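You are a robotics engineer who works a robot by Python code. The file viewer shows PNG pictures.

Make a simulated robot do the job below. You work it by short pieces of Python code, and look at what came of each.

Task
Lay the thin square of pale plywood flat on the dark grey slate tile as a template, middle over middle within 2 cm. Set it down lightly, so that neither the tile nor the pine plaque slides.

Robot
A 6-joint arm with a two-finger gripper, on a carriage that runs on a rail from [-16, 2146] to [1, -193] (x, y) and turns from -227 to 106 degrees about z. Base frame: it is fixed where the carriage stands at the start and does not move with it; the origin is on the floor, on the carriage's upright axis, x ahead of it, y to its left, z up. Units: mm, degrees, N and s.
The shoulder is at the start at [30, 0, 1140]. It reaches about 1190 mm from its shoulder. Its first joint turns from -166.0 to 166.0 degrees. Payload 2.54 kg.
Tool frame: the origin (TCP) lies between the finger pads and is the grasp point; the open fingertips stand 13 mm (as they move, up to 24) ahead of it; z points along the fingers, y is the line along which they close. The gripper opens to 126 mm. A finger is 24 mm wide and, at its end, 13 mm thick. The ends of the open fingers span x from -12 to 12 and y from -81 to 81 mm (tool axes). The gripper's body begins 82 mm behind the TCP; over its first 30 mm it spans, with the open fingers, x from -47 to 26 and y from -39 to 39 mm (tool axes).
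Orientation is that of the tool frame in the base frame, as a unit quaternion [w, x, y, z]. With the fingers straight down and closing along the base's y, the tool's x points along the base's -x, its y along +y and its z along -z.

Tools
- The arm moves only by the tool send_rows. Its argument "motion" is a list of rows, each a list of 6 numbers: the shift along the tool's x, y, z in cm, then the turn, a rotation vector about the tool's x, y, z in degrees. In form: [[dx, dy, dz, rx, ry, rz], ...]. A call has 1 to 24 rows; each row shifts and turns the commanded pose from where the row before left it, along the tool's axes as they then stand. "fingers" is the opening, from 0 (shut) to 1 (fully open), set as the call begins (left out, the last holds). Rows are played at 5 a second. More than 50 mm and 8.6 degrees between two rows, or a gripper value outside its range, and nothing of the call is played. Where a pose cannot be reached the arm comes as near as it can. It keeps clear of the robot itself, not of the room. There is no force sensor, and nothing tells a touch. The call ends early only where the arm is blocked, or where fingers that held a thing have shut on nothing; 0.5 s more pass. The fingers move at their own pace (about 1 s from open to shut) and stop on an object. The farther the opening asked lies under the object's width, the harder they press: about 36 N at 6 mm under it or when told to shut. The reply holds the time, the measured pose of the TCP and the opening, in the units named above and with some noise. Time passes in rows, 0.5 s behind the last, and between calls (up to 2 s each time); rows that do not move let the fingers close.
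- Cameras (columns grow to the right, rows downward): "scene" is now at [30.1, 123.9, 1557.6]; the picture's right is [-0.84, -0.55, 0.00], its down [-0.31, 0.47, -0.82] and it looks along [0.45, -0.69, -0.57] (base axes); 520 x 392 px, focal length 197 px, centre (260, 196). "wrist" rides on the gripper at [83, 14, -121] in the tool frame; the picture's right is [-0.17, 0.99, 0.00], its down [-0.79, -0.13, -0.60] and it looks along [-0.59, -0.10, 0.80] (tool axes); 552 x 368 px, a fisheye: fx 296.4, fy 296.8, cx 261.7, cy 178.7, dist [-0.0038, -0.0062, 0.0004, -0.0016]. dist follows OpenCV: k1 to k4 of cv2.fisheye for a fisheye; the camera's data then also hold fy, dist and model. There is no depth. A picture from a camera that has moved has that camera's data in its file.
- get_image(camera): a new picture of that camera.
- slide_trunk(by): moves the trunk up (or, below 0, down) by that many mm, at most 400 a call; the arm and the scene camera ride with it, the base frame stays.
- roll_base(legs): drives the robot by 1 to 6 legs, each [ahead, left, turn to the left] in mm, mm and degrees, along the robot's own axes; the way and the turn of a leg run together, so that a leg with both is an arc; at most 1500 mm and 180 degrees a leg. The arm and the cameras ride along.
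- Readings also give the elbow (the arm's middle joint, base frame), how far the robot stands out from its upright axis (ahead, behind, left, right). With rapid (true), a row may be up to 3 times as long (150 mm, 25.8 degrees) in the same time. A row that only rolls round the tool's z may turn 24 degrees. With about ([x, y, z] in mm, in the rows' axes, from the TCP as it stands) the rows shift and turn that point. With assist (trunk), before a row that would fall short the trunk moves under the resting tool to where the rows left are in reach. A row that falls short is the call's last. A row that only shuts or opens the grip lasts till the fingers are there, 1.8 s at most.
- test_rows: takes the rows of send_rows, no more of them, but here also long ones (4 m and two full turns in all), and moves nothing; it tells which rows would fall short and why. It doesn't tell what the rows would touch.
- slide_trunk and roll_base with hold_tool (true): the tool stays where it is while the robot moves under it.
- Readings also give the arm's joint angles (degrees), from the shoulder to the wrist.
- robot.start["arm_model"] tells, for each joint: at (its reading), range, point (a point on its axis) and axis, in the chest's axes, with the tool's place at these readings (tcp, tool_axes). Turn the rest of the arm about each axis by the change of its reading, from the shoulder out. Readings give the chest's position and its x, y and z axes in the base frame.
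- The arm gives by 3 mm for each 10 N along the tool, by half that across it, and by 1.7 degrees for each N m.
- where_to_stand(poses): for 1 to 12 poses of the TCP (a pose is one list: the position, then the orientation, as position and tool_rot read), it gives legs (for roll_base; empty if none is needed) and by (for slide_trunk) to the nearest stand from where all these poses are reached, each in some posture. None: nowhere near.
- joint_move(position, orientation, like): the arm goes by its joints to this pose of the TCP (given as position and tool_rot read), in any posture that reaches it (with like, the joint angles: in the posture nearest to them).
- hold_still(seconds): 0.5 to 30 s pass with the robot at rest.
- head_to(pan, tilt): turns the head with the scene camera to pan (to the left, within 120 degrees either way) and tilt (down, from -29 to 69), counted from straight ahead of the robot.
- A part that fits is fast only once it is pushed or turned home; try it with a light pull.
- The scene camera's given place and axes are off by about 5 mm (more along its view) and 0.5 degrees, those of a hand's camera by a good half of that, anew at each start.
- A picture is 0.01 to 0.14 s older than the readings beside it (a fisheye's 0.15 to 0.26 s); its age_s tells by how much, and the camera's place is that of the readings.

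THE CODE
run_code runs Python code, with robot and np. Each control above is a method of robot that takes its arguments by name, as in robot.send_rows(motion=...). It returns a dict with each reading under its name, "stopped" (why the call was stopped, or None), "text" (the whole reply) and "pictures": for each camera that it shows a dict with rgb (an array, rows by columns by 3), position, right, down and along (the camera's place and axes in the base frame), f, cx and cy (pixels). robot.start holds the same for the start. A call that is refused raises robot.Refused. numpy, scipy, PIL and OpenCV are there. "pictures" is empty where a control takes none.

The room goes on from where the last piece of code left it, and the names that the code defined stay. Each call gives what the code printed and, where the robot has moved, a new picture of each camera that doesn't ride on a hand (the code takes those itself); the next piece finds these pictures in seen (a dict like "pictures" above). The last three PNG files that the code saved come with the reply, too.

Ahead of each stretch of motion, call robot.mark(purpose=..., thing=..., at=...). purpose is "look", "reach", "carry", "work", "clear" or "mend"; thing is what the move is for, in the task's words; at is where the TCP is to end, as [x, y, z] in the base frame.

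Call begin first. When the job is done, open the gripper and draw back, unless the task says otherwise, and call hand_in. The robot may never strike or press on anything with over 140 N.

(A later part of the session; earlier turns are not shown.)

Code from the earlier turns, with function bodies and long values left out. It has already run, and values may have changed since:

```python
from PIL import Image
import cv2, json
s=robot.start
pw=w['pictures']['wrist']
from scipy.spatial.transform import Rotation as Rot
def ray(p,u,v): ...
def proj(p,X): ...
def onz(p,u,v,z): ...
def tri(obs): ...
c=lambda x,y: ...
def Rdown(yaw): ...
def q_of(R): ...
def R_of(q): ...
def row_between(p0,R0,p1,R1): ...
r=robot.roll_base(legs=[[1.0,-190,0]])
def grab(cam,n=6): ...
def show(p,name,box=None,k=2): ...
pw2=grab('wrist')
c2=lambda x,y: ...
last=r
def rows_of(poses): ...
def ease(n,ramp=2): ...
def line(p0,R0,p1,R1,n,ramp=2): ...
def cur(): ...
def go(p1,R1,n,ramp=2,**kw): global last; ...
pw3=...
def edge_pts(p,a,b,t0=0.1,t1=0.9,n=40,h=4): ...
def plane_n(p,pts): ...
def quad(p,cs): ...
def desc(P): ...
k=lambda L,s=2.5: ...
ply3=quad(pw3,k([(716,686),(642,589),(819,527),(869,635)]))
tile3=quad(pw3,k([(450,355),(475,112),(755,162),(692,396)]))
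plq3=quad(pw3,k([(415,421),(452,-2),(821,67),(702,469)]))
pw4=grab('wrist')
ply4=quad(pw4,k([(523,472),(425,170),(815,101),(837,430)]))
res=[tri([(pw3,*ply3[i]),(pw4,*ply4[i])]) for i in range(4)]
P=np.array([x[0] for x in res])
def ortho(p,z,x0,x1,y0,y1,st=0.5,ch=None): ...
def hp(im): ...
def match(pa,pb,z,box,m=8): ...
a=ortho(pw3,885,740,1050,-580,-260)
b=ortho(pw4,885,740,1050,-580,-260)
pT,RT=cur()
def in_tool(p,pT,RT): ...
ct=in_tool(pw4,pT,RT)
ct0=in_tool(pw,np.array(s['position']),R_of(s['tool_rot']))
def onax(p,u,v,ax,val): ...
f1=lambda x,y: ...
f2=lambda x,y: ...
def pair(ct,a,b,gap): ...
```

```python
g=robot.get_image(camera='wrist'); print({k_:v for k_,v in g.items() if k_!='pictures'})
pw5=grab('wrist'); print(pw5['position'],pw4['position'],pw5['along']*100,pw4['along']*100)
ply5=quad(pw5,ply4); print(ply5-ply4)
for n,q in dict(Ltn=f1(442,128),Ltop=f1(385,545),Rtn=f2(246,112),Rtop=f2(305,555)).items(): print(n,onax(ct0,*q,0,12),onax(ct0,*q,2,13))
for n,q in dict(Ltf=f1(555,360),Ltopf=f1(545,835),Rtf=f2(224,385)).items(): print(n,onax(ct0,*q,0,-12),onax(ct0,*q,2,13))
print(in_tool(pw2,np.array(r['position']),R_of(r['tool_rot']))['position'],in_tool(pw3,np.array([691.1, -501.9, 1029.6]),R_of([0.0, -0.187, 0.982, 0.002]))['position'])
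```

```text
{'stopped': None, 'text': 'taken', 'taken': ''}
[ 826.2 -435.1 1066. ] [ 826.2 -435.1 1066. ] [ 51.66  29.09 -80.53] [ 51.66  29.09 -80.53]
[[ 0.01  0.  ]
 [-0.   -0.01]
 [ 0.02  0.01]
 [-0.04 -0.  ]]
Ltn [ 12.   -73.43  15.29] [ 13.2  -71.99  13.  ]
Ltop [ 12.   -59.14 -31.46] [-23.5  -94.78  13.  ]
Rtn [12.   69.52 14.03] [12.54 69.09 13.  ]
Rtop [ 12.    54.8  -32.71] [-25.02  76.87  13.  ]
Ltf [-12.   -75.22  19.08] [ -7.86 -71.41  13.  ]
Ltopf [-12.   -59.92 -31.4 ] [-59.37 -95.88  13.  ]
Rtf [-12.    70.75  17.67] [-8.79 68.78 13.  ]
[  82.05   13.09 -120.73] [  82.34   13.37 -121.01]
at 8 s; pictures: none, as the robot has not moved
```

```python
def Rc(p): return np.c_[p['right'],p['down'],p['along']]
def t2b(p,X):  # point given in the ct0 tool frame -> base, by the camera's pose
    return p['position']+Rc(p)@Rc(ct0).T@(np.array(X,float)-ct0['position'])
print('tip middle',t2b(pw4,[2.3,-1.4,13]),'L',t2b(pw4,[2.3,-51,13]),'R',t2b(pw4,[2.3,48,13]))
robot.mark(purpose="reach",thing="thin square of pale plywood",at=[902,-394,902])
go([903.3,-393.3,910],Rdown(39.2),4,ramp=1,fingers=0.82)
pw6=grab('wrist'); show(pw6,'w.png',k=2.5)
print(pw6['position'],'tip middle',t2b(pw6,[2.3,-1.4,13]),'L',t2b(pw6,[2.3,-51,13]),'R',t2b(pw6,[2.3,48,13]))
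show(pw6,'f1.png',(100,125,200,245),8);show(pw6,'f2.png',(335,100,435,220),8)
```

```text
tip middle [ 897.29 -395.52  931.94] L [ 928.57 -434.01  932.07] R [ 866.13 -357.19  931.8 ]
{'time': 9.0, 'stopped': None, 'position': [901.9, -395.2, 909.7], 'tool_rot': [0.002, -0.333, 0.943, 0.0], 'finger_gap': 101.6, 'joint angles': [13.3, 68.0, 0.0, 113.2, 0.2, 89.8, -52.2], 'chest position': [2.3, -192.4, 1140.1]}
[ 830.  -438.3 1030.8] tip middle [ 902.27 -397.92  897.61] L [ 933.51 -436.46  897.76] R [ 871.17 -359.54  897.47]
at 9 s; pictures: scene, w.png, f1.png, f2.png
```

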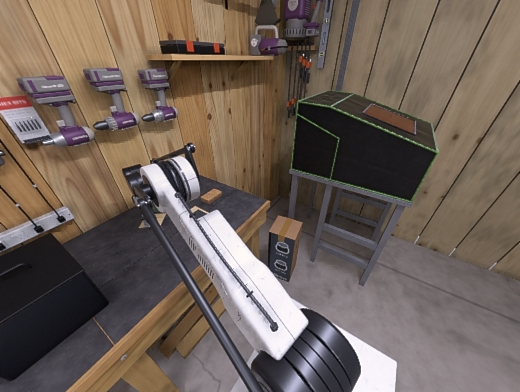

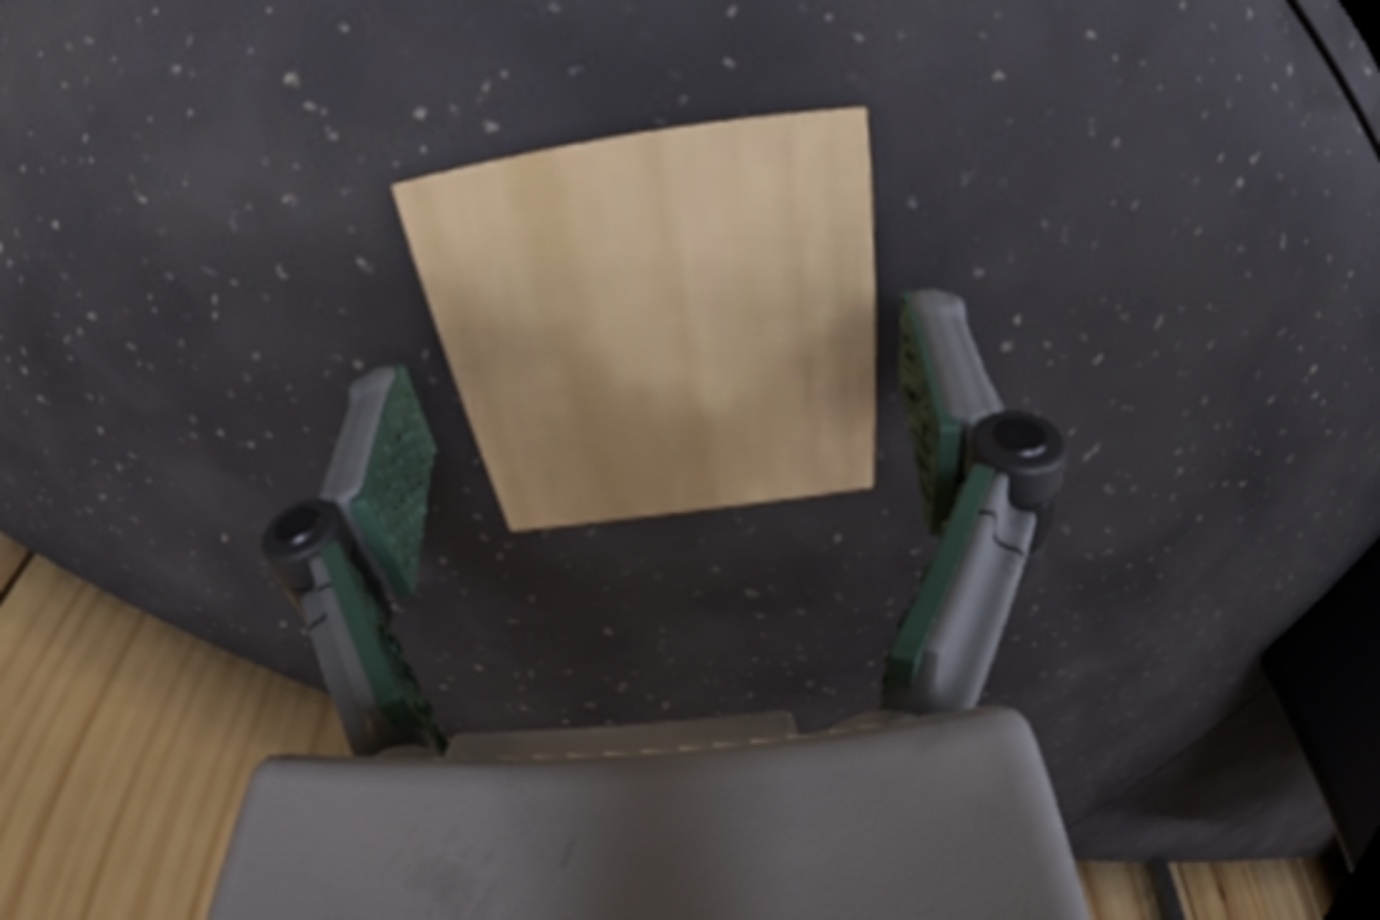

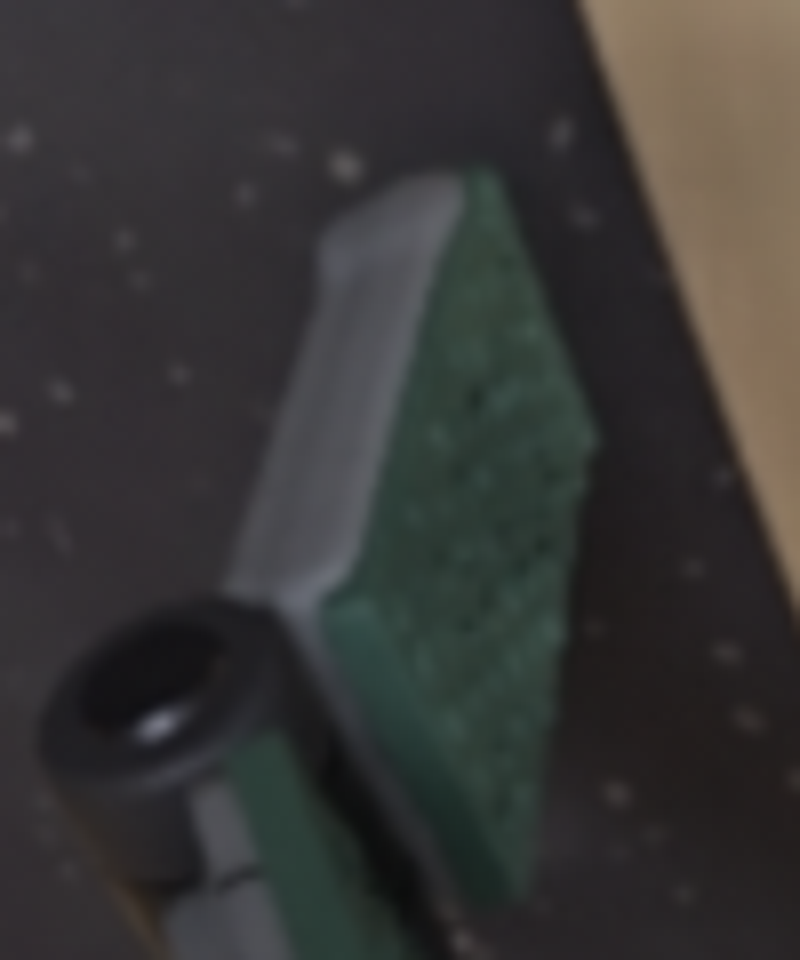

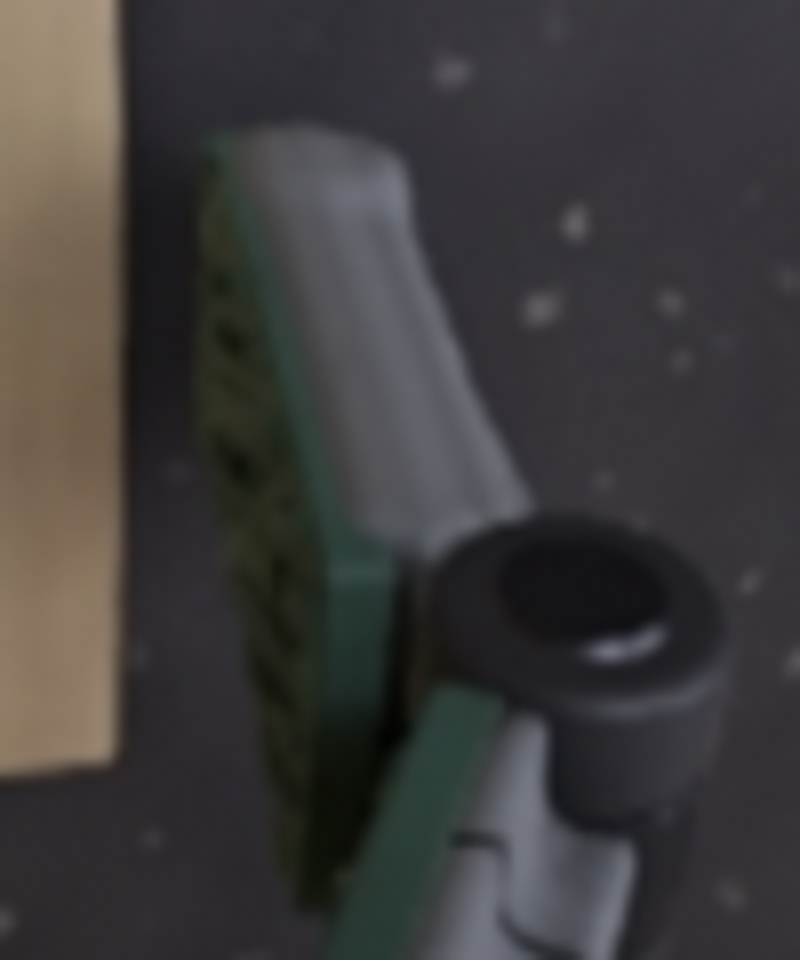

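```python
ply6=quad(pw6,k([(511,531),(391,186),(867,106),(872,487)]))
for obs in ([(pw4,ply4),(pw6,ply6)],[(pw3,ply3),(pw6,ply6)]):
    res=[tri([(a,*b[i]) for a,b in obs]) for i in range(4)]
    P=np.array([x[0] for x in res]);print(P,desc(P),np.array([x[1] for x in res]).T)
for z in (880,883,885,887,890): print(z,desc(np.array([onz(pw6,*q,z) for q in ply6])),desc(np.array([onz(pw6,*q,z) for q in ply6]))[3].mean(),desc(np.array([onz(pw4,*q,z) for q in ply4]))[3].mean(),desc(np.array([onz(pw3,*q,z) for q in ply3]))[3].mean())
g1=lambda x,y:(100+x/8-.5,125+y/8-.5); g2=lambda x,y:(335+x/8-.5,100+y/8-.5)
for n,q,q0,x in [('Ltn',g1(495,168),f1(442,128),11.5),('Rtn',g2(205,138),f2(246,112),11.5),('Ltf',g1(600,440),f1(555,360),-10.5),('Rtf',g2(195,415),f2(224,385),-10.5),('Ltop',g1(370,600),f1(385,545),11.5),('Rtop',g2(330,572),f2(305,555),11.5),('Lk',g1(152,678),f1(175,642),14),('Rk',g2(583,598),f2(555,608),14)]:
    print(n,onax(ct0,*q,0,x),onax(ct0,*q0,0,x))
out=[]
for cx_,cy_ in [(905,-490),(870,-470),(850,-440),(815,-360),(845,-335),(870,-310),(810,-390),(975,-360),(950,-335),(930,-480)]:
    print(cx_,cy_,match(pw4,pw6,883,(cx_-12,cx_+12,cy_-12,cy_+12),m=4))
```

```text
[[ 983.04 -400.31  871.12]
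 [ 896.95 -466.34  877.93]
 [ 832.57 -382.76  866.09]
 [ 917.1  -315.09  868.7 ]] ('c', array([ 907.42, -391.13,  870.96]), 'len', array([108.71, 106.17, 108.32, 107.78]), 'ang', array([37.49, 37.61, 38.68, 37.73])) [[1.36 1.57 0.9  0.37]
 [1.36 1.57 0.9  0.37]]
[[ 960.64 -406.92  894.76]
 [ 891.66 -465.75  888.24]
 [ 831.37 -389.12  886.41]
 [ 907.72 -328.04  887.55]] ('c', array([ 897.85, -397.46,  889.24]), 'len', array([90.89, 97.52, 97.77, 95.26]), 'ang', array([40.46, 38.19, 38.66, 33.86])) [[0.15 0.09 0.77 1.2 ]
 [0.15 0.09 0.77 1.2 ]]
880 ('c', array([ 903.26, -395.62,  880.  ]), 'len', array([102.02, 101.79, 102.24, 102.05]), 'ang', array([38.57, 38.66, 38.71, 38.53])) 102.02529535552819 101.45196348652084 102.10979802206221
883 ('c', array([ 901.8 , -396.47,  883.  ]), 'len', array([ 99.99,  99.76, 100.21, 100.02]), 'ang', array([38.57, 38.66, 38.71, 38.53])) 99.99561441344204 99.81564149480276 100.97776034997729
885 ('c', array([ 900.83, -397.03,  885.  ]), 'len', array([98.64, 98.41, 98.85, 98.67]), 'ang', array([38.57, 38.66, 38.71, 38.53])) 98.64249378538463 98.7247601669907 100.22306856858731
887 ('c', array([ 899.85, -397.6 ,  887.  ]), 'len', array([97.28, 97.06, 97.5 , 97.32]), 'ang', array([38.57, 38.66, 38.71, 38.53])) 97.28937315732726 97.63387883917866 99.46837678719737
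890 ('c', array([ 898.4 , -398.45,  890.  ]), 'len', array([95.25, 95.04, 95.46, 95.29]), 'ang', array([38.57, 38.66, 38.71, 38.53])) 95.25969221524115 95.99755684746057 98.33633911511238
Ltn [ 11.5  -58.24  22.29] [ 11.5  -74.03  16.25]
Rtn [11.5  54.39 20.77] [11.5  69.93 14.97]
Ltf [-10.5  -56.44  18.15] [-10.5  -73.84  16.88]
Rtf [-10.5   53.71  20.54] [-10.5   69.83  15.49]
Ltop [ 11.5  -51.5  -26.66] [ 11.5  -59.64 -30.83]
Rtop [ 11.5   46.86 -28.27] [ 11.5   55.1  -32.09]
Lk [ 14.   -61.87 -34.33] [ 14.   -68.84 -40.12]
Rk [ 14.    57.39 -36.27] [ 14.    64.4  -41.83]
905 -490 (0.97, array([2.48, 2.48]), array([ 905.07, -487.98,  885.5 ]), np.float64(1.75))
870 -470 (0.98, array([2.11, 2.21]), array([ 864.45, -463.91,  908.37]), np.float64(1.45))
850 -440 (0.96, array([-4. ,  2.5]), array([ 830.8 , -437.01, 1024.31]), np.float64(1.37))
815 -360 (0.98, array([0.93, 1.95]), array([ 814.57, -353.59,  871.59]), np.float64(0.8))
845 -335 (0.48, array([0.73, 2.33]), array([ 847.04, -323.78,  867.04]), np.float64(0.41))
870 -310 (0.03, array([ 4., -4.]), array([ 866.17, -328.77,  905.  ]), np.float64(2.04))
810 -390 (0.97, array([-4. ,  3.5]), array([ 799.2 , -367.  ,  811.27]), np.float64(1.19))
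975 -360 (0.87, array([1.01, 3.33]), array([ 988.57, -351.38,  868.5 ]), np.float64(1.14))
950 -335 (0.94, array([0.63, 3.16]), array([ 961.54, -323.92,  867.97]), np.float64(0.87))
930 -480 (0.96, array([2.43, 2.68]), array([ 935.32, -480.33,  876.49]), np.float64(1.76))
at 9 s; pictures: none, as the robot has not moved
```

```python
def rel(rows,**kw):
    global last
    last=robot.send_rows(motion=[[float(x) for x in r_] for r_ in rows],**kw)
    print({k_:last[k_] for k_ in ('time','stopped','position','tool_rot','finger_gap','joint angles','chest position')})
def sq_pose(cam,cs,L):
    from scipy.optimize import least_squares
    M=np.array([[-1,-1,0],[1,-1,0],[1,1,0],[-1,1,0]])*L/2
    f=lambda v:(proj(cam,Rot.from_rotvec(v[3:],degrees=True).apply(M)+v[:3])-cs).ravel()
    o=least_squares(f,[0,0,30,0,0,0]); return o.x,np.abs(o.fun).max()
robot.mark(purpose="reach",thing="thin square of pale plywood",at=[900,-395,899])
rel([[.12,.09,.5,0,0,0],[.08,.06,.35,0,0,0],[0,0,.2,0,0,0]])
pw7=grab('wrist'); show(pw7,'w.png',k=2.5)
ply7=quad(pw7,proj(pw7,np.array([onz(pw6,*q,886) for q in ply6])))
ply7=quad(pw7,ply7)
print(pw7['position'],ply7*2.5)
for cs in (ply4,ply6,ply7): print(sq_pose(ct0,cs,98.5))
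```

```text
{'time': 10.0, 'stopped': None, 'position': [901.2, -394.1, 898.8], 'tool_rot': [0.002, -0.333, 0.943, 0.001], 'finger_gap': 101.6, 'joint angles': [13.3, 68.5, 0.0, 114.3, 0.2, 89.8, -52.2], 'chest position': [2.3, -192.4, 1140.1]}
[ 826.9 -437.1 1018.9] [[498.04 563.07]
 [365.25 208.76]
 [871.03 124.55]
 [873.68 519.21]]
(array([-2.22, -3.53, 59.44, -0.41, -0.29, -0.14]), np.float64(0.05993351070563335))
(array([ 3.03,  0.21, 25.54, -0.3 ,  0.07,  0.36]), np.float64(0.03436129545683286))
(array([ 1.6 , -1.85, 14.62, -0.32,  0.12,  0.37]), np.float64(0.03132816728488308))
at 10 s; pictures: scene, w.png
```

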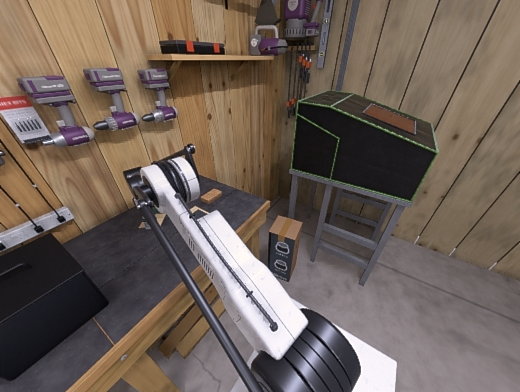

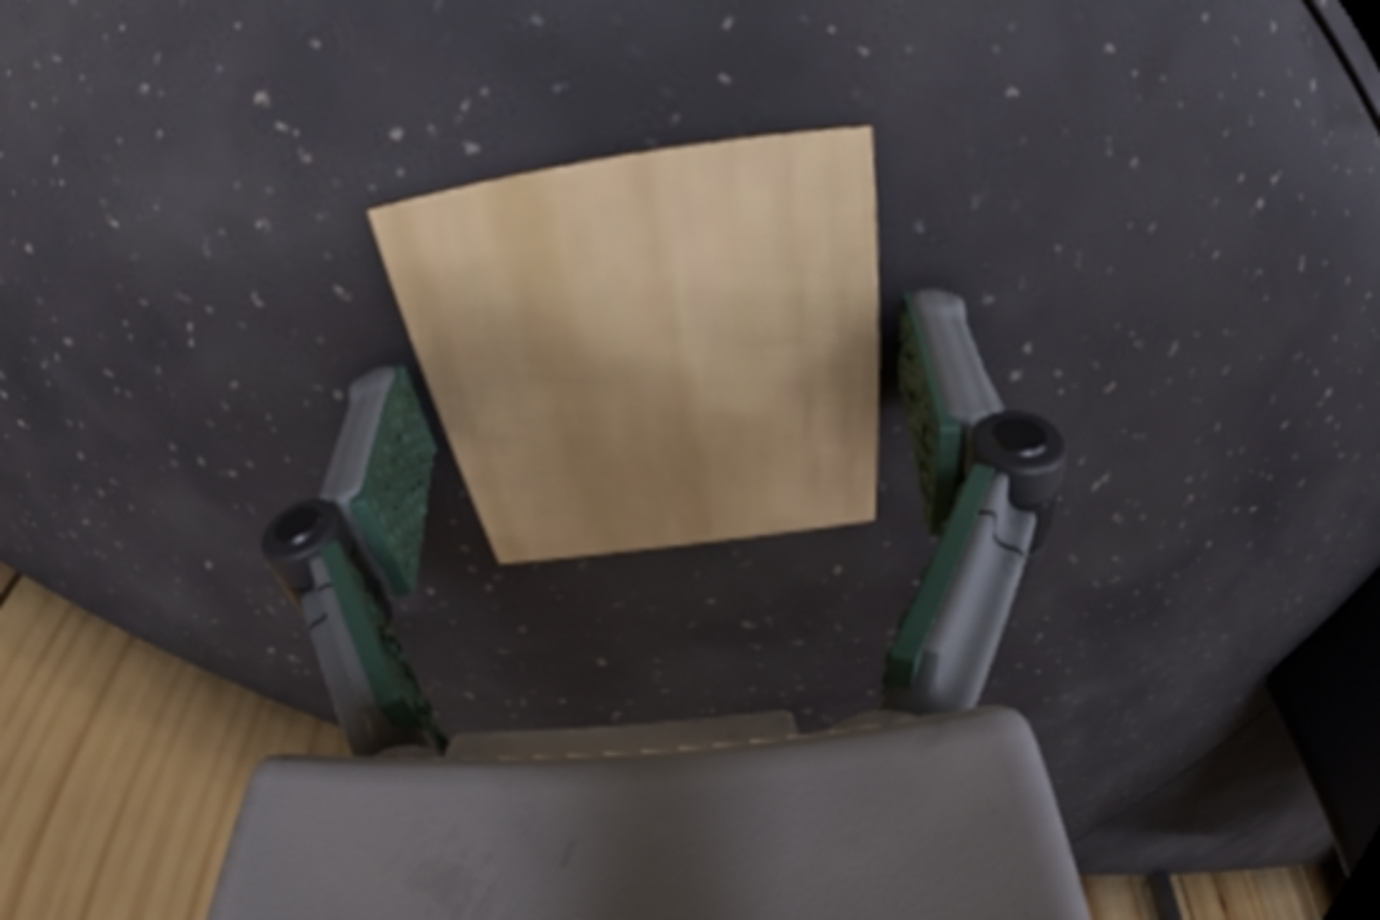

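```python
def cam_in_sq(p,cs,L):
    v,_=sq_pose(ct0,cs,L); Rq=Rot.from_rotvec(v[3:],degrees=True); F=np.array([-1,1,-1.])
    q=dict(p); q['position']=Rq.inv().apply(ct0['position']-v[:3])*F
    for kk in ('right','down','along'): q[kk]=Rq.inv().apply(ct0[kk])*F
    return q
q4=cam_in_sq(pw4,ply4,100);q6=cam_in_sq(pw6,ply6,100);q7=cam_in_sq(pw7,ply7,100)
print(q4['position'],q6['position'],q7['position'])
def specks(p,thr=9):
    g=p['rgb'].mean(-1).astype(np.float32); d=cv2.GaussianBlur(g,(0,0),1)-cv2.GaussianBlur(g,(0,0),4)
    mx=cv2.dilate(d,np.ones((7,7)))
    out=[]
    for j,i in zip(*np.where((d==mx)&(d>thr))):
        if 5<i<546 and 5<j<362 and g[j-5:j+6,i-5:i+6].mean()<90:
            sub=lambda l,c_,r_:0.5*(l-r_)/(l-2*c_+r_)
            out.append((i+sub(*d[j,i-1:i+2]),j+sub(*d[j-1:j+2,i])))
    return np.array(out)
S4=specks(pw4,5);S7=specks(pw7,6)
W4=np.array([onz(q4,*a,-3) for a in S4]);W7=np.array([onz(q7,*a,-3) for a in S7])
T=[]
for a,w_ in zip(S7,W7):
    d=np.linalg.norm(W4-w_,axis=1); j=d.argmin()
    if d[j]<1.5 and max(abs(w_[0]),abs(w_[1]))>55 and np.hypot(w_[0]+82,w_[1]-14)>60 and np.hypot(*w_[:2])<200:
        X,e=tri([(q4,*S4[j]),(q7,*a)]); 
        if e[0]<.15: T.append(X)
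T=np.array(T); print(len(T),np.median(T[:,2]),T[:,2].std(),np.linalg.lstsq(np.c_[T[:,:2]/100,np.ones(len(T))],T[:,2],rcond=None)[0])
d=np.abs(pw7['rgb']-pw6['rgb'])
a=Image.fromarray(np.clip(np.hstack([pw7['rgb'][125:205,125:205],pw7['rgb'][100:180,325:405]])*2.2,0,255).astype(np.uint8)).resize((1440,720),Image.BICUBIC);a.save('f.png')
show(pw3,'o.png',(245,200,360,285),10)
```

```text
[-85.75  17.66 183.12] [-81.66  12.6  148.22] [-83.24  14.66 137.04]
130 -2.7070518449016014 0.6452111244784607 [-0.27  0.37 -2.72]
at 10 s; pictures: f.png, o.png
```

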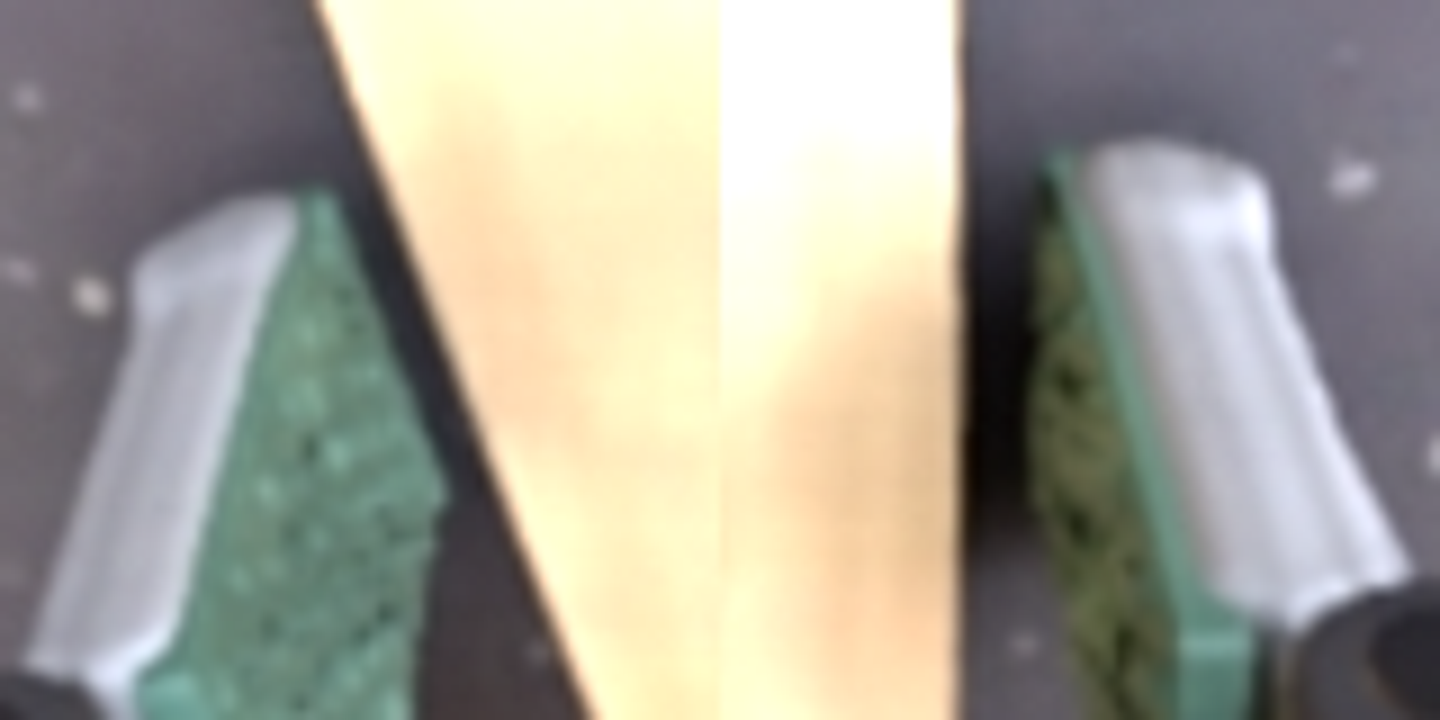

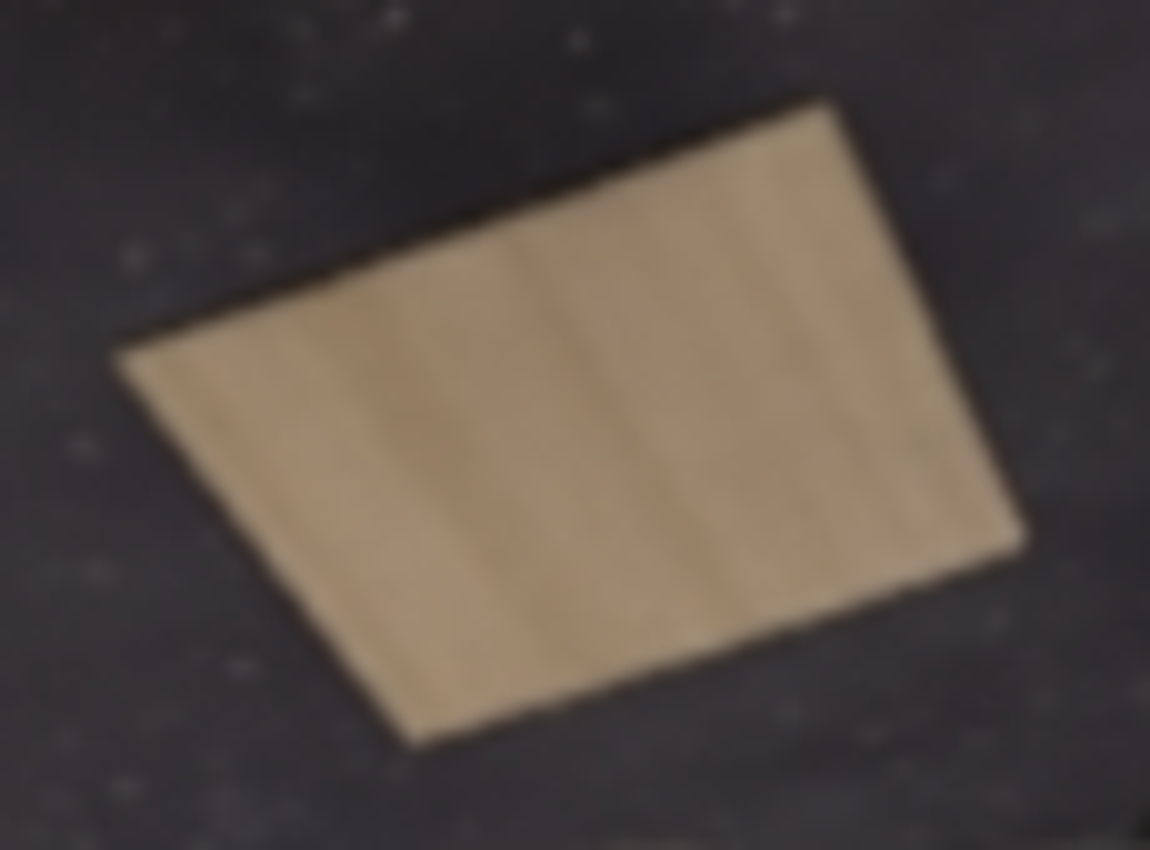

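```python
robot.mark(purpose="reach",thing="thin square of pale plywood",at=[901,-394,899])
rel([[0,0,0,0,0,0]],fingers=0.72)
pw8=grab('wrist'); show(pw8,'w.png',k=2.5)
ply8=quad(pw8,ply7)
for cs in (ply7,ply8): print(sq_pose(ct0,cs,100))
a=Image.fromarray(np.clip(np.hstack([pw8['rgb'][125:205,125:205],pw8['rgb'][100:180,325:405]])*1.6,0,255).astype(np.uint8)).resize((1440,720),Image.BICUBIC);a.save('f.png')
```

```text
{'time': 10.8, 'stopped': None, 'position': [900.2, -394.1, 899.8], 'tool_rot': [0.002, -0.333, 0.943, 0.001], 'finger_gap': 93.6, 'joint angles': [13.3, 68.4, 0.0, 114.2, 0.1, 89.9, -52.1], 'chest position': [2.2, -192.4, 1140.1]}
(array([ 0.36, -2.07, 16.68, -0.32,  0.12,  0.37]), np.float64(0.03132812397969076))
(array([ 0.1 , -1.59, 17.1 , -0.21,  0.03,  0.45]), np.float64(0.06962709978085968))
at 11 s; pictures: scene, w.png, f.png
```

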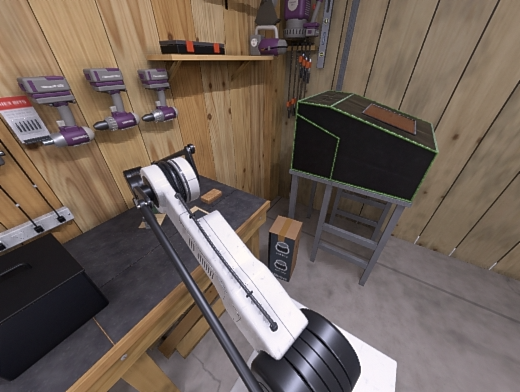

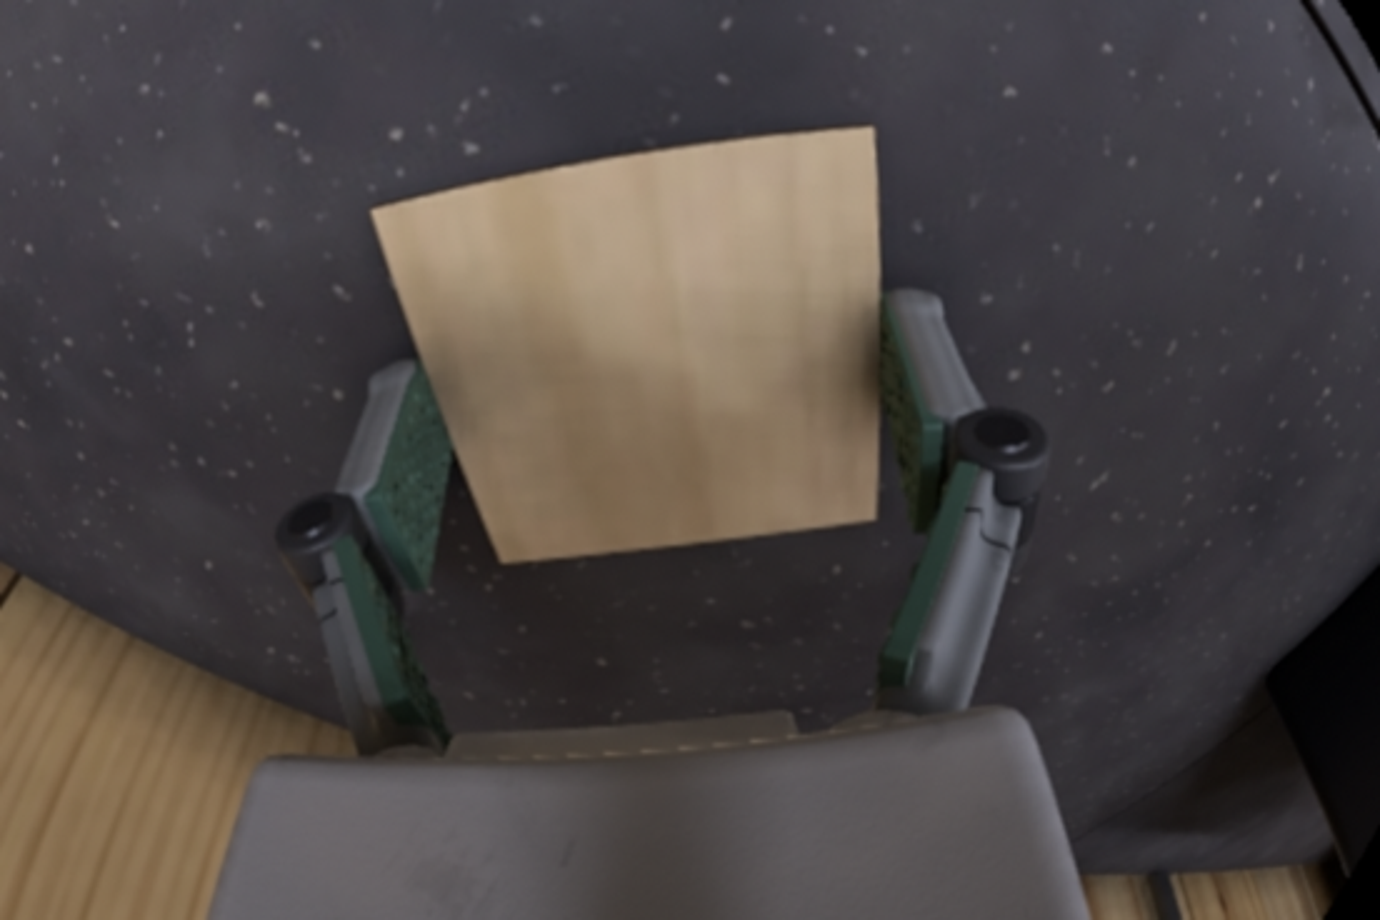

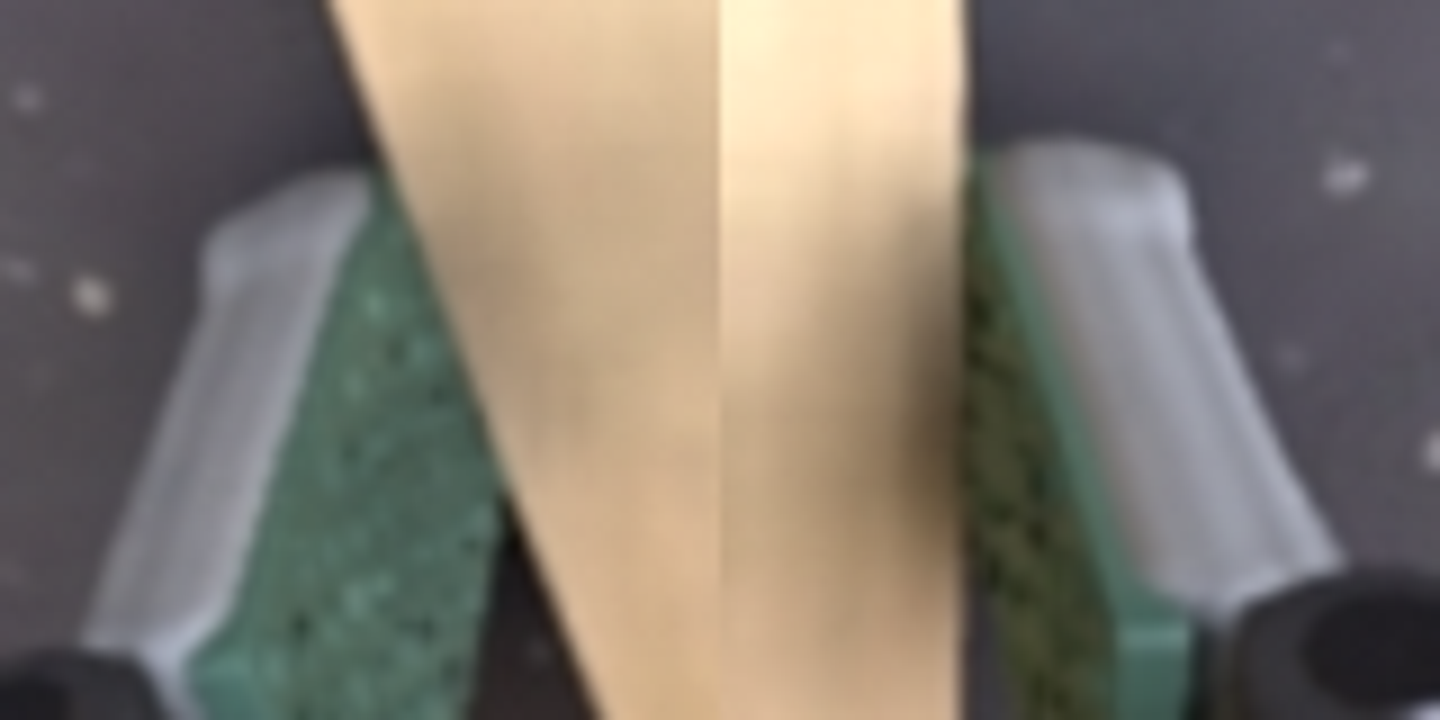

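```python
for z in (892,895,898,901): print(z,desc(np.array([onz(pw3,*q,z) for q in tile3])),desc(np.array([onz(pw3,*q,z) for q in plq3])))
def cam_at(p,R):
    q=dict(ct0); q['position']=np.array(p)+R.apply(ct0['position'])
    for kk in ('right','down','along'): q[kk]=R.apply(ct0[kk])
    return q
TL=np.array([onz(pw3,*q,898) for q in tile3]);PL=np.array([onz(pw3,*q,892) for q in plq3])
def outline(P): return np.vstack([np.linspace(P[i],P[(i+1)%4],20) for i in range(4)])
ims=[]
for p_,yaw in [((725,-512,970),0),((735,-505,970),0),((745,-498,970),0),((730,-495,970),0)]:
    cm=cam_at(p_,Rdown(yaw)); im=np.ascontiguousarray(pw8['rgb'].astype(np.uint8))
    for P,col in((TL,(0,0,255)),(PL,(255,255,0))): cv2.polylines(im,[proj(cm,outline(P)).astype(np.int32)],True,col,1)
    ims.append(im)
Image.fromarray(np.vstack([np.hstack(ims[:2]),np.hstack(ims[2:])])).save('o.png')
```

```text
892 ('c', array([ 718.52, -520.36,  892.  ]), 'len', array([101.79, 100.5 , 101.97, 100.87]), 'ang', array([0.06, 0.19, 0.27, 0.09])) ('c', array([ 716.31, -520.14,  892.  ]), 'len', array([178.03, 127.93, 178.82, 128.65]), 'ang', array([ 0.08,  0.31,  0.31, 89.96]))
895 ('c', array([ 717.26, -520.36,  895.  ]), 'len', array([100.61,  99.34, 100.79,  99.7 ]), 'ang', array([0.06, 0.19, 0.27, 0.09])) ('c', array([ 715.07, -520.14,  895.  ]), 'len', array([175.96, 126.45, 176.74, 127.15]), 'ang', array([ 0.08,  0.31,  0.31, 89.96]))
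898 ('c', array([ 716.  , -520.36,  898.  ]), 'len', array([99.43, 98.17, 99.6 , 98.53]), 'ang', array([0.06, 0.19, 0.27, 0.09])) ('c', array([ 713.83, -520.14,  898.  ]), 'len', array([173.9 , 124.96, 174.67, 125.66]), 'ang', array([ 0.08,  0.31,  0.31, 89.96]))
901 ('c', array([ 714.73, -520.36,  901.  ]), 'len', array([98.25, 97.01, 98.42, 97.36]), 'ang', array([0.06, 0.19, 0.27, 0.09])) ('c', array([ 712.6 , -520.14,  901.  ]), 'len', array([171.83, 123.48, 172.59, 124.17]), 'ang', array([ 0.08,  0.31,  0.31, 89.96]))
at 11 s; pictures: o.png
```

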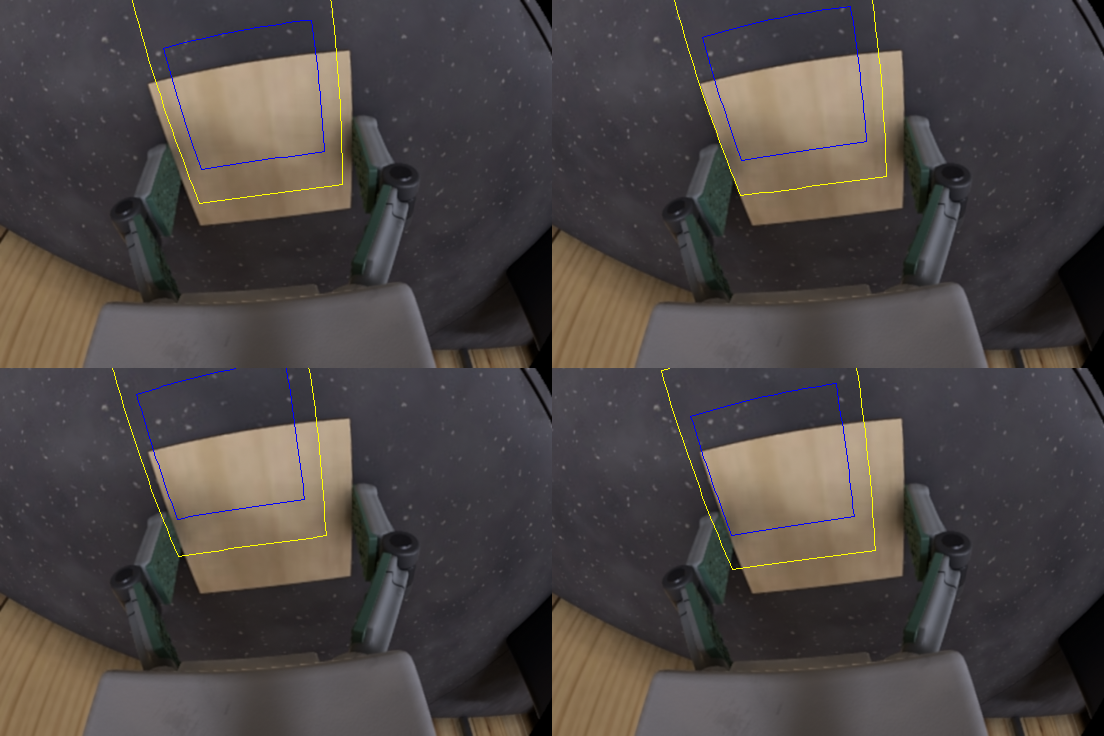

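```python
robot.mark(purpose="carry",thing="thin square of pale plywood",at=[716,-520,918])
pT,RT=cur()
way=[pT+np.array(d) for d in [(0,0,0),(0,0,6),(0,0,19),(-3,-2,35),(-11,-7,48)]]
rel(rows_of([(w_,RT) for w_ in way]))
pw9=grab('wrist'); show(pw9,'w.png',k=2)
ply9=quad(pw9,ply8)
for cs in (ply8,ply9): print(sq_pose(ct0,cs,100))
```

```text
{'time': 12.1, 'stopped': None, 'position': [888.2, -401.7, 945.6], 'tool_rot': [0.003, -0.333, 0.943, 0.001], 'finger_gap': 93.6, 'joint angles': [13.9, 63.6, 0.0, 112.3, 0.2, 89.8, -52.7], 'chest position': [2.3, -192.4, 1140.1]}
(array([ 0.1 , -1.59, 17.1 , -0.21,  0.03,  0.45]), np.float64(0.06962709978085968))
(array([ 0.15, -1.58, 17.13, -0.22, -0.03,  0.43]), np.float64(0.0500621369980081))
at 12 s; pictures: scene, w.png
```

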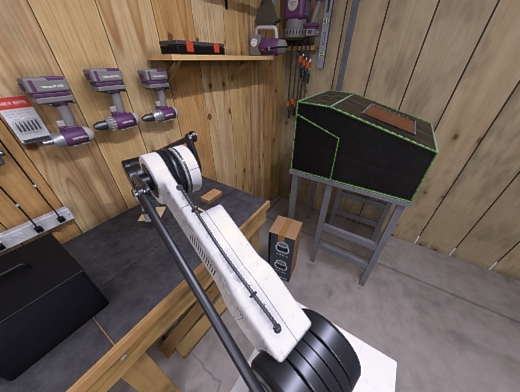

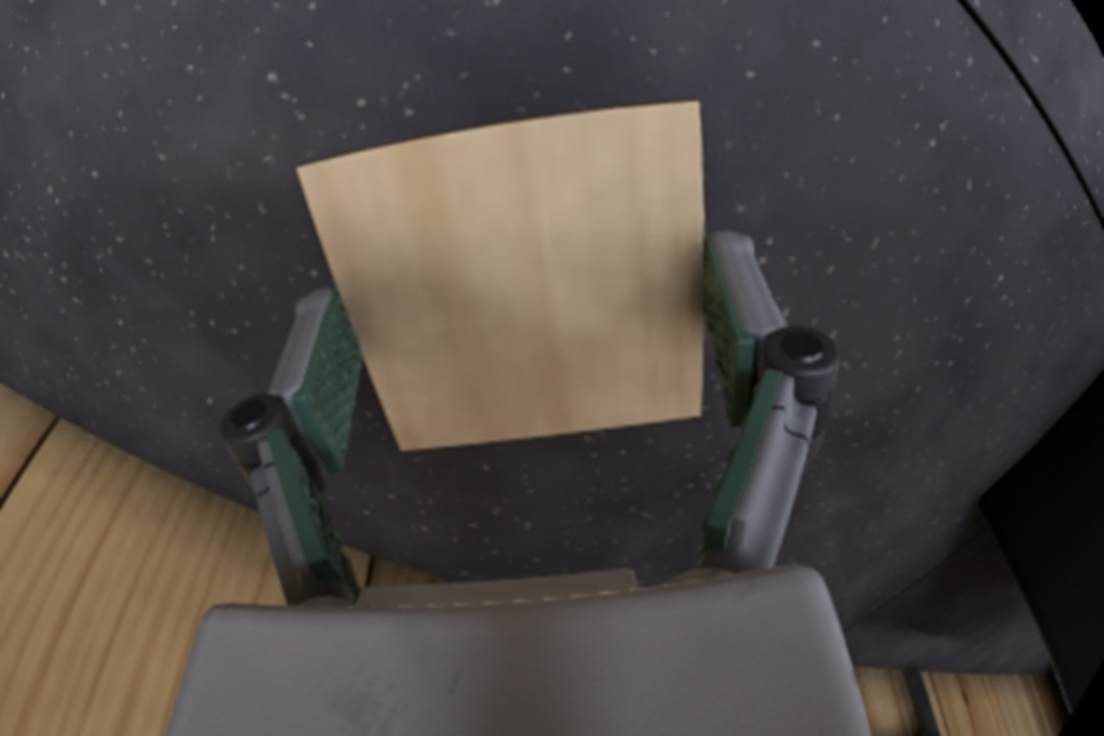

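```python
robot.mark(purpose="carry",thing="thin square of pale plywood",at=[716,-520,918])
pT,RT=cur()
R1=Rot.from_euler('z',-38.3,degrees=True)*RT
poses=line(pT,RT,[734,-503,958],R1,9,2)
ts=ease(9,2)
poses=[(p_+np.array([0,0,14*4*t*(1-t)]),R_) for (p_,R_),t in zip(poses,ts)]
rel(rows_of(poses))
pw10=grab('wrist'); show(pw10,'w.png',k=2.5)
print(pw10['position'])
```

```text
{'time': 14.3, 'stopped': None, 'position': [736.2, -504.5, 959.1], 'tool_rot': [0.004, -0.008, 1.0, 0.001], 'finger_gap': 93.6, 'joint angles': [24.0, 48.4, 0.0, 125.9, 0.2, 89.6, -24.8], 'chest position': [2.4, -192.3, 1140.1]}
[ 651.7 -492.5 1079.5]
at 14 s; pictures: scene, w.png
```

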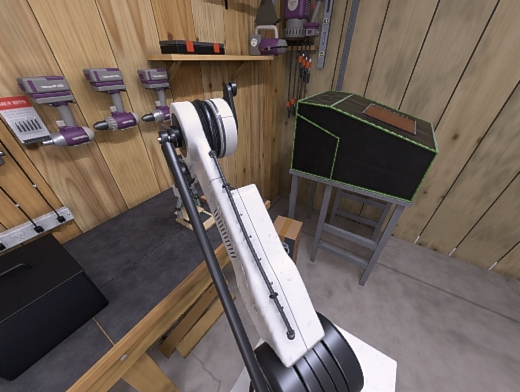

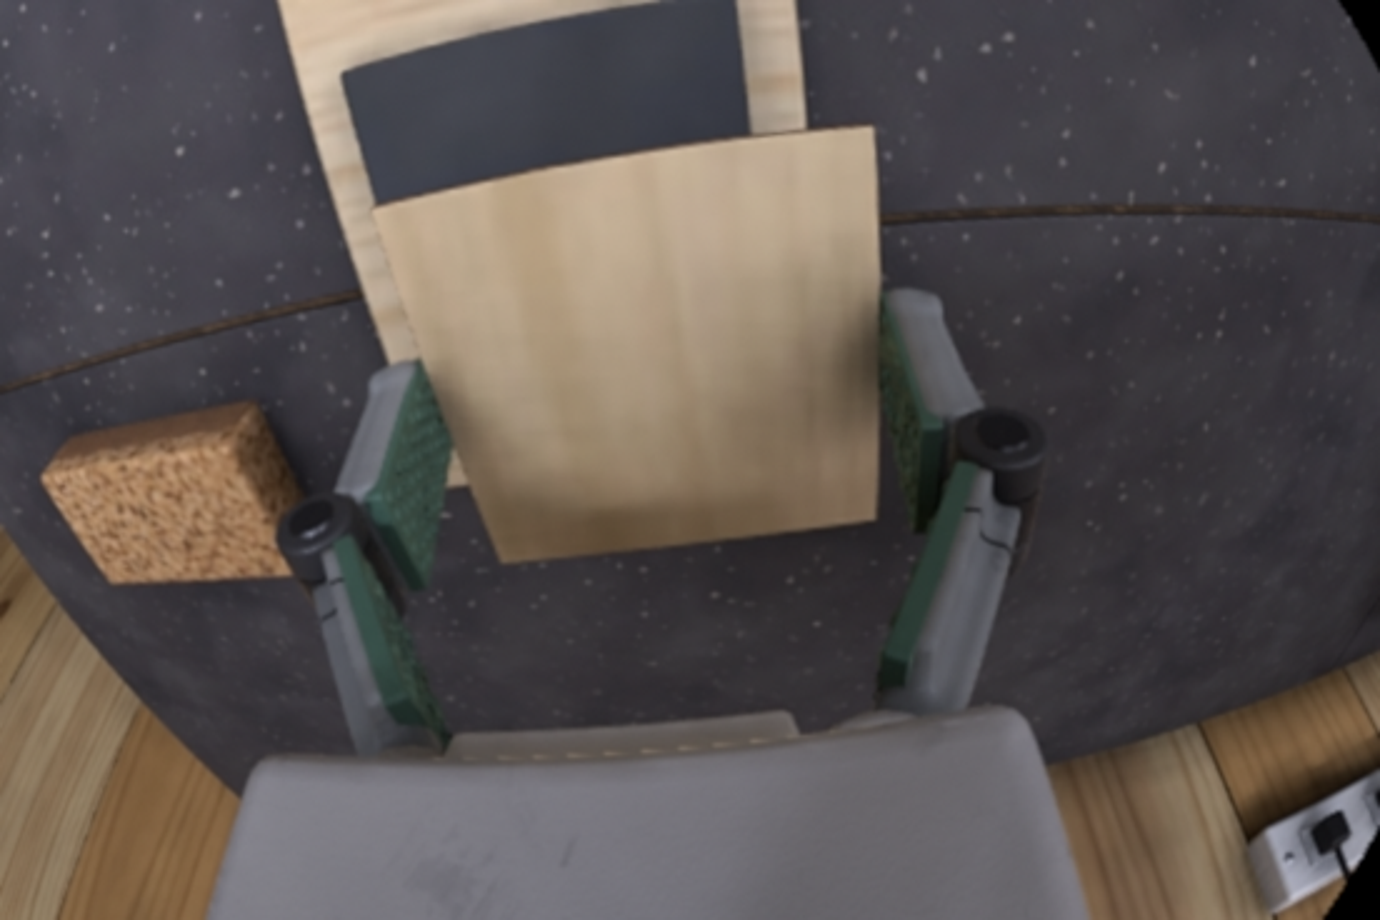

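```python
from scipy.optimize import least_squares
ZT=880.
def adj(p,v):
    q=dict(p); q['position']=p['position']+v[:3]; R_=Rot.from_rotvec(v[3:6],degrees=True)
    M=Rot.from_matrix(Rc(p)).as_matrix()
    for i,kk in enumerate(('right','down','along')): q[kk]=R_.apply(M[:,i])
    return q
def dirs(p,uv): return np.array([np.linalg.solve(Rc(p),ray(p,*a)[1]) for a in uv])
def onzv(p,D,z):
    r=D@Rc(p).T; return p['position']+r*((z-p['position'][2])/r[:,2])[:,None]
def okmask(S): return S[(S[:,1]<275)&~((S[:,0]>85)&(S[:,0]<185)&(S[:,1]>140))&~((S[:,0]>345)&(S[:,0]<452)&(S[:,1]>112))]
def pairs(pa,Da,pb,Db,tol,pre=True):
    Wa=onzv(pa,Da,ZT)[:,:2];Wb=onzv(pb,Db,ZT)[:,:2]
    d=Wa[:,None]-Wb[None]
    off=np.zeros(2)
    if pre:
        cand=d[np.linalg.norm(d,axis=-1)<7]; cnt=[(np.linalg.norm(cand-x,axis=1)<1).sum() for x in cand]; off=cand[np.argmax(cnt)]
    n=np.linalg.norm(d-off,axis=-1); j=n.argmin(1); i=np.where(n.min(1)<tol)[0]
    return i,j[i]
cams={3:pw3,4:pw4,7:pw7,9:pw9,10:pw10}
D={n:dirs(p_,okmask(specks(p_,4))) for n,p_ in cams.items()}
Dply={3:dirs(pw3,ply3),4:dirs(pw4,ply4),7:dirs(pw7,ply7)}
keys=list(cams); x=np.r_[np.zeros(6*len(keys)),901,-395,38.8]
SQ=np.array([[1,-1,0],[-1,-1,0],[-1,1,0],[1,1,0]])*50.
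for it,tol in enumerate((1.5,1.0,0.8)):
    C={n:adj(cams[n],x[6*i:6*i+6]) for i,n in enumerate(keys)}
    M={(a,b):pairs(C[a],D[a],C[b],D[b],tol,it==0) for a,b in [(3,10),(3,4),(4,7),(4,9),(7,9),(3,9),(9,10)]}
    def f(x):
        C={n:adj(cams[n],x[6*i:6*i+6]) for i,n in enumerate(keys)}
        out=[]
        for (a,b),(i,j) in M.items():
            far,near,fi,ni=(a,b,i,j) if a==3 else (b,a,j,i)
            out.append((proj(C[far],onzv(C[near],D[near][ni],ZT))-proj(C[far],onzv(C[far],D[far][fi],ZT))).ravel()/0.2)
        W=Rot.from_euler('z',x[-1],degrees=True).apply(SQ)+[x[-3],x[-2],883]
        for n,cs,sg in((3,ply3,.4),(4,ply4,.1),(7,ply7,.05)): out.append((proj(C[n],W)-cs).ravel()/sg)
        out.append((x[:-3].reshape(-1,6)/[2,2,2,.4,.4,.4]).ravel())
        return np.concatenate(out)
    o=least_squares(f,x,loss='soft_l1'); x=o.x
    print({k_:len(v[0]) for k_,v in M.items()},np.median(np.abs(o.fun)))
print(x[:-3].reshape(-1,6),x[-3:])
C={n:adj(cams[n],x[6*i:6*i+6]) for i,n in enumerate(keys)}
kk1=lambda a:(a[0]/2.5-.5,a[1]/2.5-.5)
E10=dict(R=edge_pts(pw10,kk1((341,73)),kk1((378,200))),N=edge_pts(pw10,kk1((341,73)),kk1((600,10))),L=edge_pts(pw10,kk1((736,5)),kk1((750,130))))
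Q10=dict(R=edge_pts(pw10,kk1((279,5)),kk1((384,355))),L=edge_pts(pw10,kk1((797,5)),kk1((807,125))))
for z in (892,895,898,901):
    T3=np.array([onz(C[3],*q,z) for q in tile3]); Q3=np.array([onz(C[3],*q,z) for q in plq3])
    def dist(E,a,b):
        W=np.array([onz(C[10],*q,z) for q in E]); u=(b-a)/np.linalg.norm(b-a); return np.cross(u,W-a)[:,2].mean()
    print(z,'tile',np.array([dist(E10['R'],T3[0],T3[1]),dist(E10['N'],T3[1],T3[2]),dist(E10['L'],T3[2],T3[3])]),'plq',np.array([dist(Q10['R'],Q3[0],Q3[1]),dist(Q10['L'],Q3[2],Q3[3])]),desc(T3))
v9,_=sq_pose(ct0,ply9,100)
PT=Rot.from_rotvec(v9[3:],degrees=True).apply(np.array([[-1,-1,0],[1,-1,0],[1,1,0],[-1,1,0]])*50.)+v9[:3]
W=np.array([t2b(C[10],a) for a in PT]);print(W,desc(W))
```

```text
{(3, 10): 6, (3, 4): 10, (4, 7): 85, (4, 9): 15, (7, 9): 19, (3, 9): 4, (9, 10): 10} 0.4737188012879301
{(3, 10): 5, (3, 4): 5, (4, 7): 172, (4, 9): 54, (7, 9): 46, (3, 9): 4, (9, 10): 7} 0.41567848934889184
{(3, 10): 4, (3, 4): 3, (4, 7): 171, (4, 9): 98, (7, 9): 72, (3, 9): 3, (9, 10): 6} 0.33058146686153966
[[ 0.28  5.32 -5.86 -1.18 -0.2  -0.3 ]
 [-4.23 -3.84  0.37 -0.03 -0.06  0.38]
 [-1.32 -2.15  1.2  -0.13  0.08  0.86]
 [ 2.58 -0.52 -5.91 -0.08  0.18  0.87]
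 [ 1.23  5.2   0.45 -0.19  0.07 -0.52]] [ 898.87 -397.33   39.58]
892 tile [2.21 7.08 1.56] plq [1.1  2.35] ('c', array([ 717.41, -521.03,  892.  ]), 'len', array([100.2 ,  98.36,  99.57,  98.86]), 'ang', array([89.72,  0.16,  0.  ,  0.52]))
895 tile [1.51 6.52 1.8 ] plq [0.36 2.52] ('c', array([ 716.14, -520.96,  895.  ]), 'len', array([99.01, 97.19, 98.39, 97.68]), 'ang', array([89.72,  0.16,  0.  ,  0.52]))
898 tile [0.8  5.95 2.04] plq [-0.38  2.69] ('c', array([ 714.86, -520.88,  898.  ]), 'len', array([97.82, 96.02, 97.2 , 96.51]), 'ang', array([89.72,  0.16,  0.  ,  0.52]))
901 tile [0.1  5.39 2.28] plq [-1.12  2.86] ('c', array([ 713.59, -520.81,  901.  ]), 'len', array([96.63, 94.85, 96.02, 95.34]), 'ang', array([89.72,  0.16,  0.  ,  0.52]))
[[ 786.99 -551.28  943.19]
 [ 686.99 -551.36  942.53]
 [ 686.9  -451.36  942.35]
 [ 786.9  -451.28  943.01]] ('c', array([ 736.94, -501.32,  942.77]), 'len', array([100., 100., 100., 100.]), 'ang', array([0.05, 0.05, 0.05, 0.05]))
at 14 s; pictures: none, as the robot has not moved
```

```python
print({n:len(d) for n,d in D.items()},pw9['position'])
a=ortho(pw3,880,640,900,-720,-260);b=ortho(pw10,880,640,900,-720,-260)
Image.fromarray(np.clip(np.hstack([a,b])*1.4,0,255).astype(np.uint8)).save('o.png')
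for box in [(675,725,-425,-375),(675,725,-375,-325),(665,715,-660,-600)]: print(match(pw3,pw10,880,box,m=12))
```

```text
{3: 246, 4: 300, 7: 231, 9: 286, 10: 262} [ 816.2 -443.1 1067.3]
(0.94, array([6.2 , 4.39]), array([ 688.54, -420.2 ,  928.48]), np.float64(2.07))
(0.2, array([-12.,  12.]), array([ 765.5 , -157.31,  610.93]), np.float64(0.49))
(0.94, array([8.41, 4.83]), array([ 687.32, -613.59,  906.26]), np.float64(2.57))
at 14 s; pictures: o.png
```

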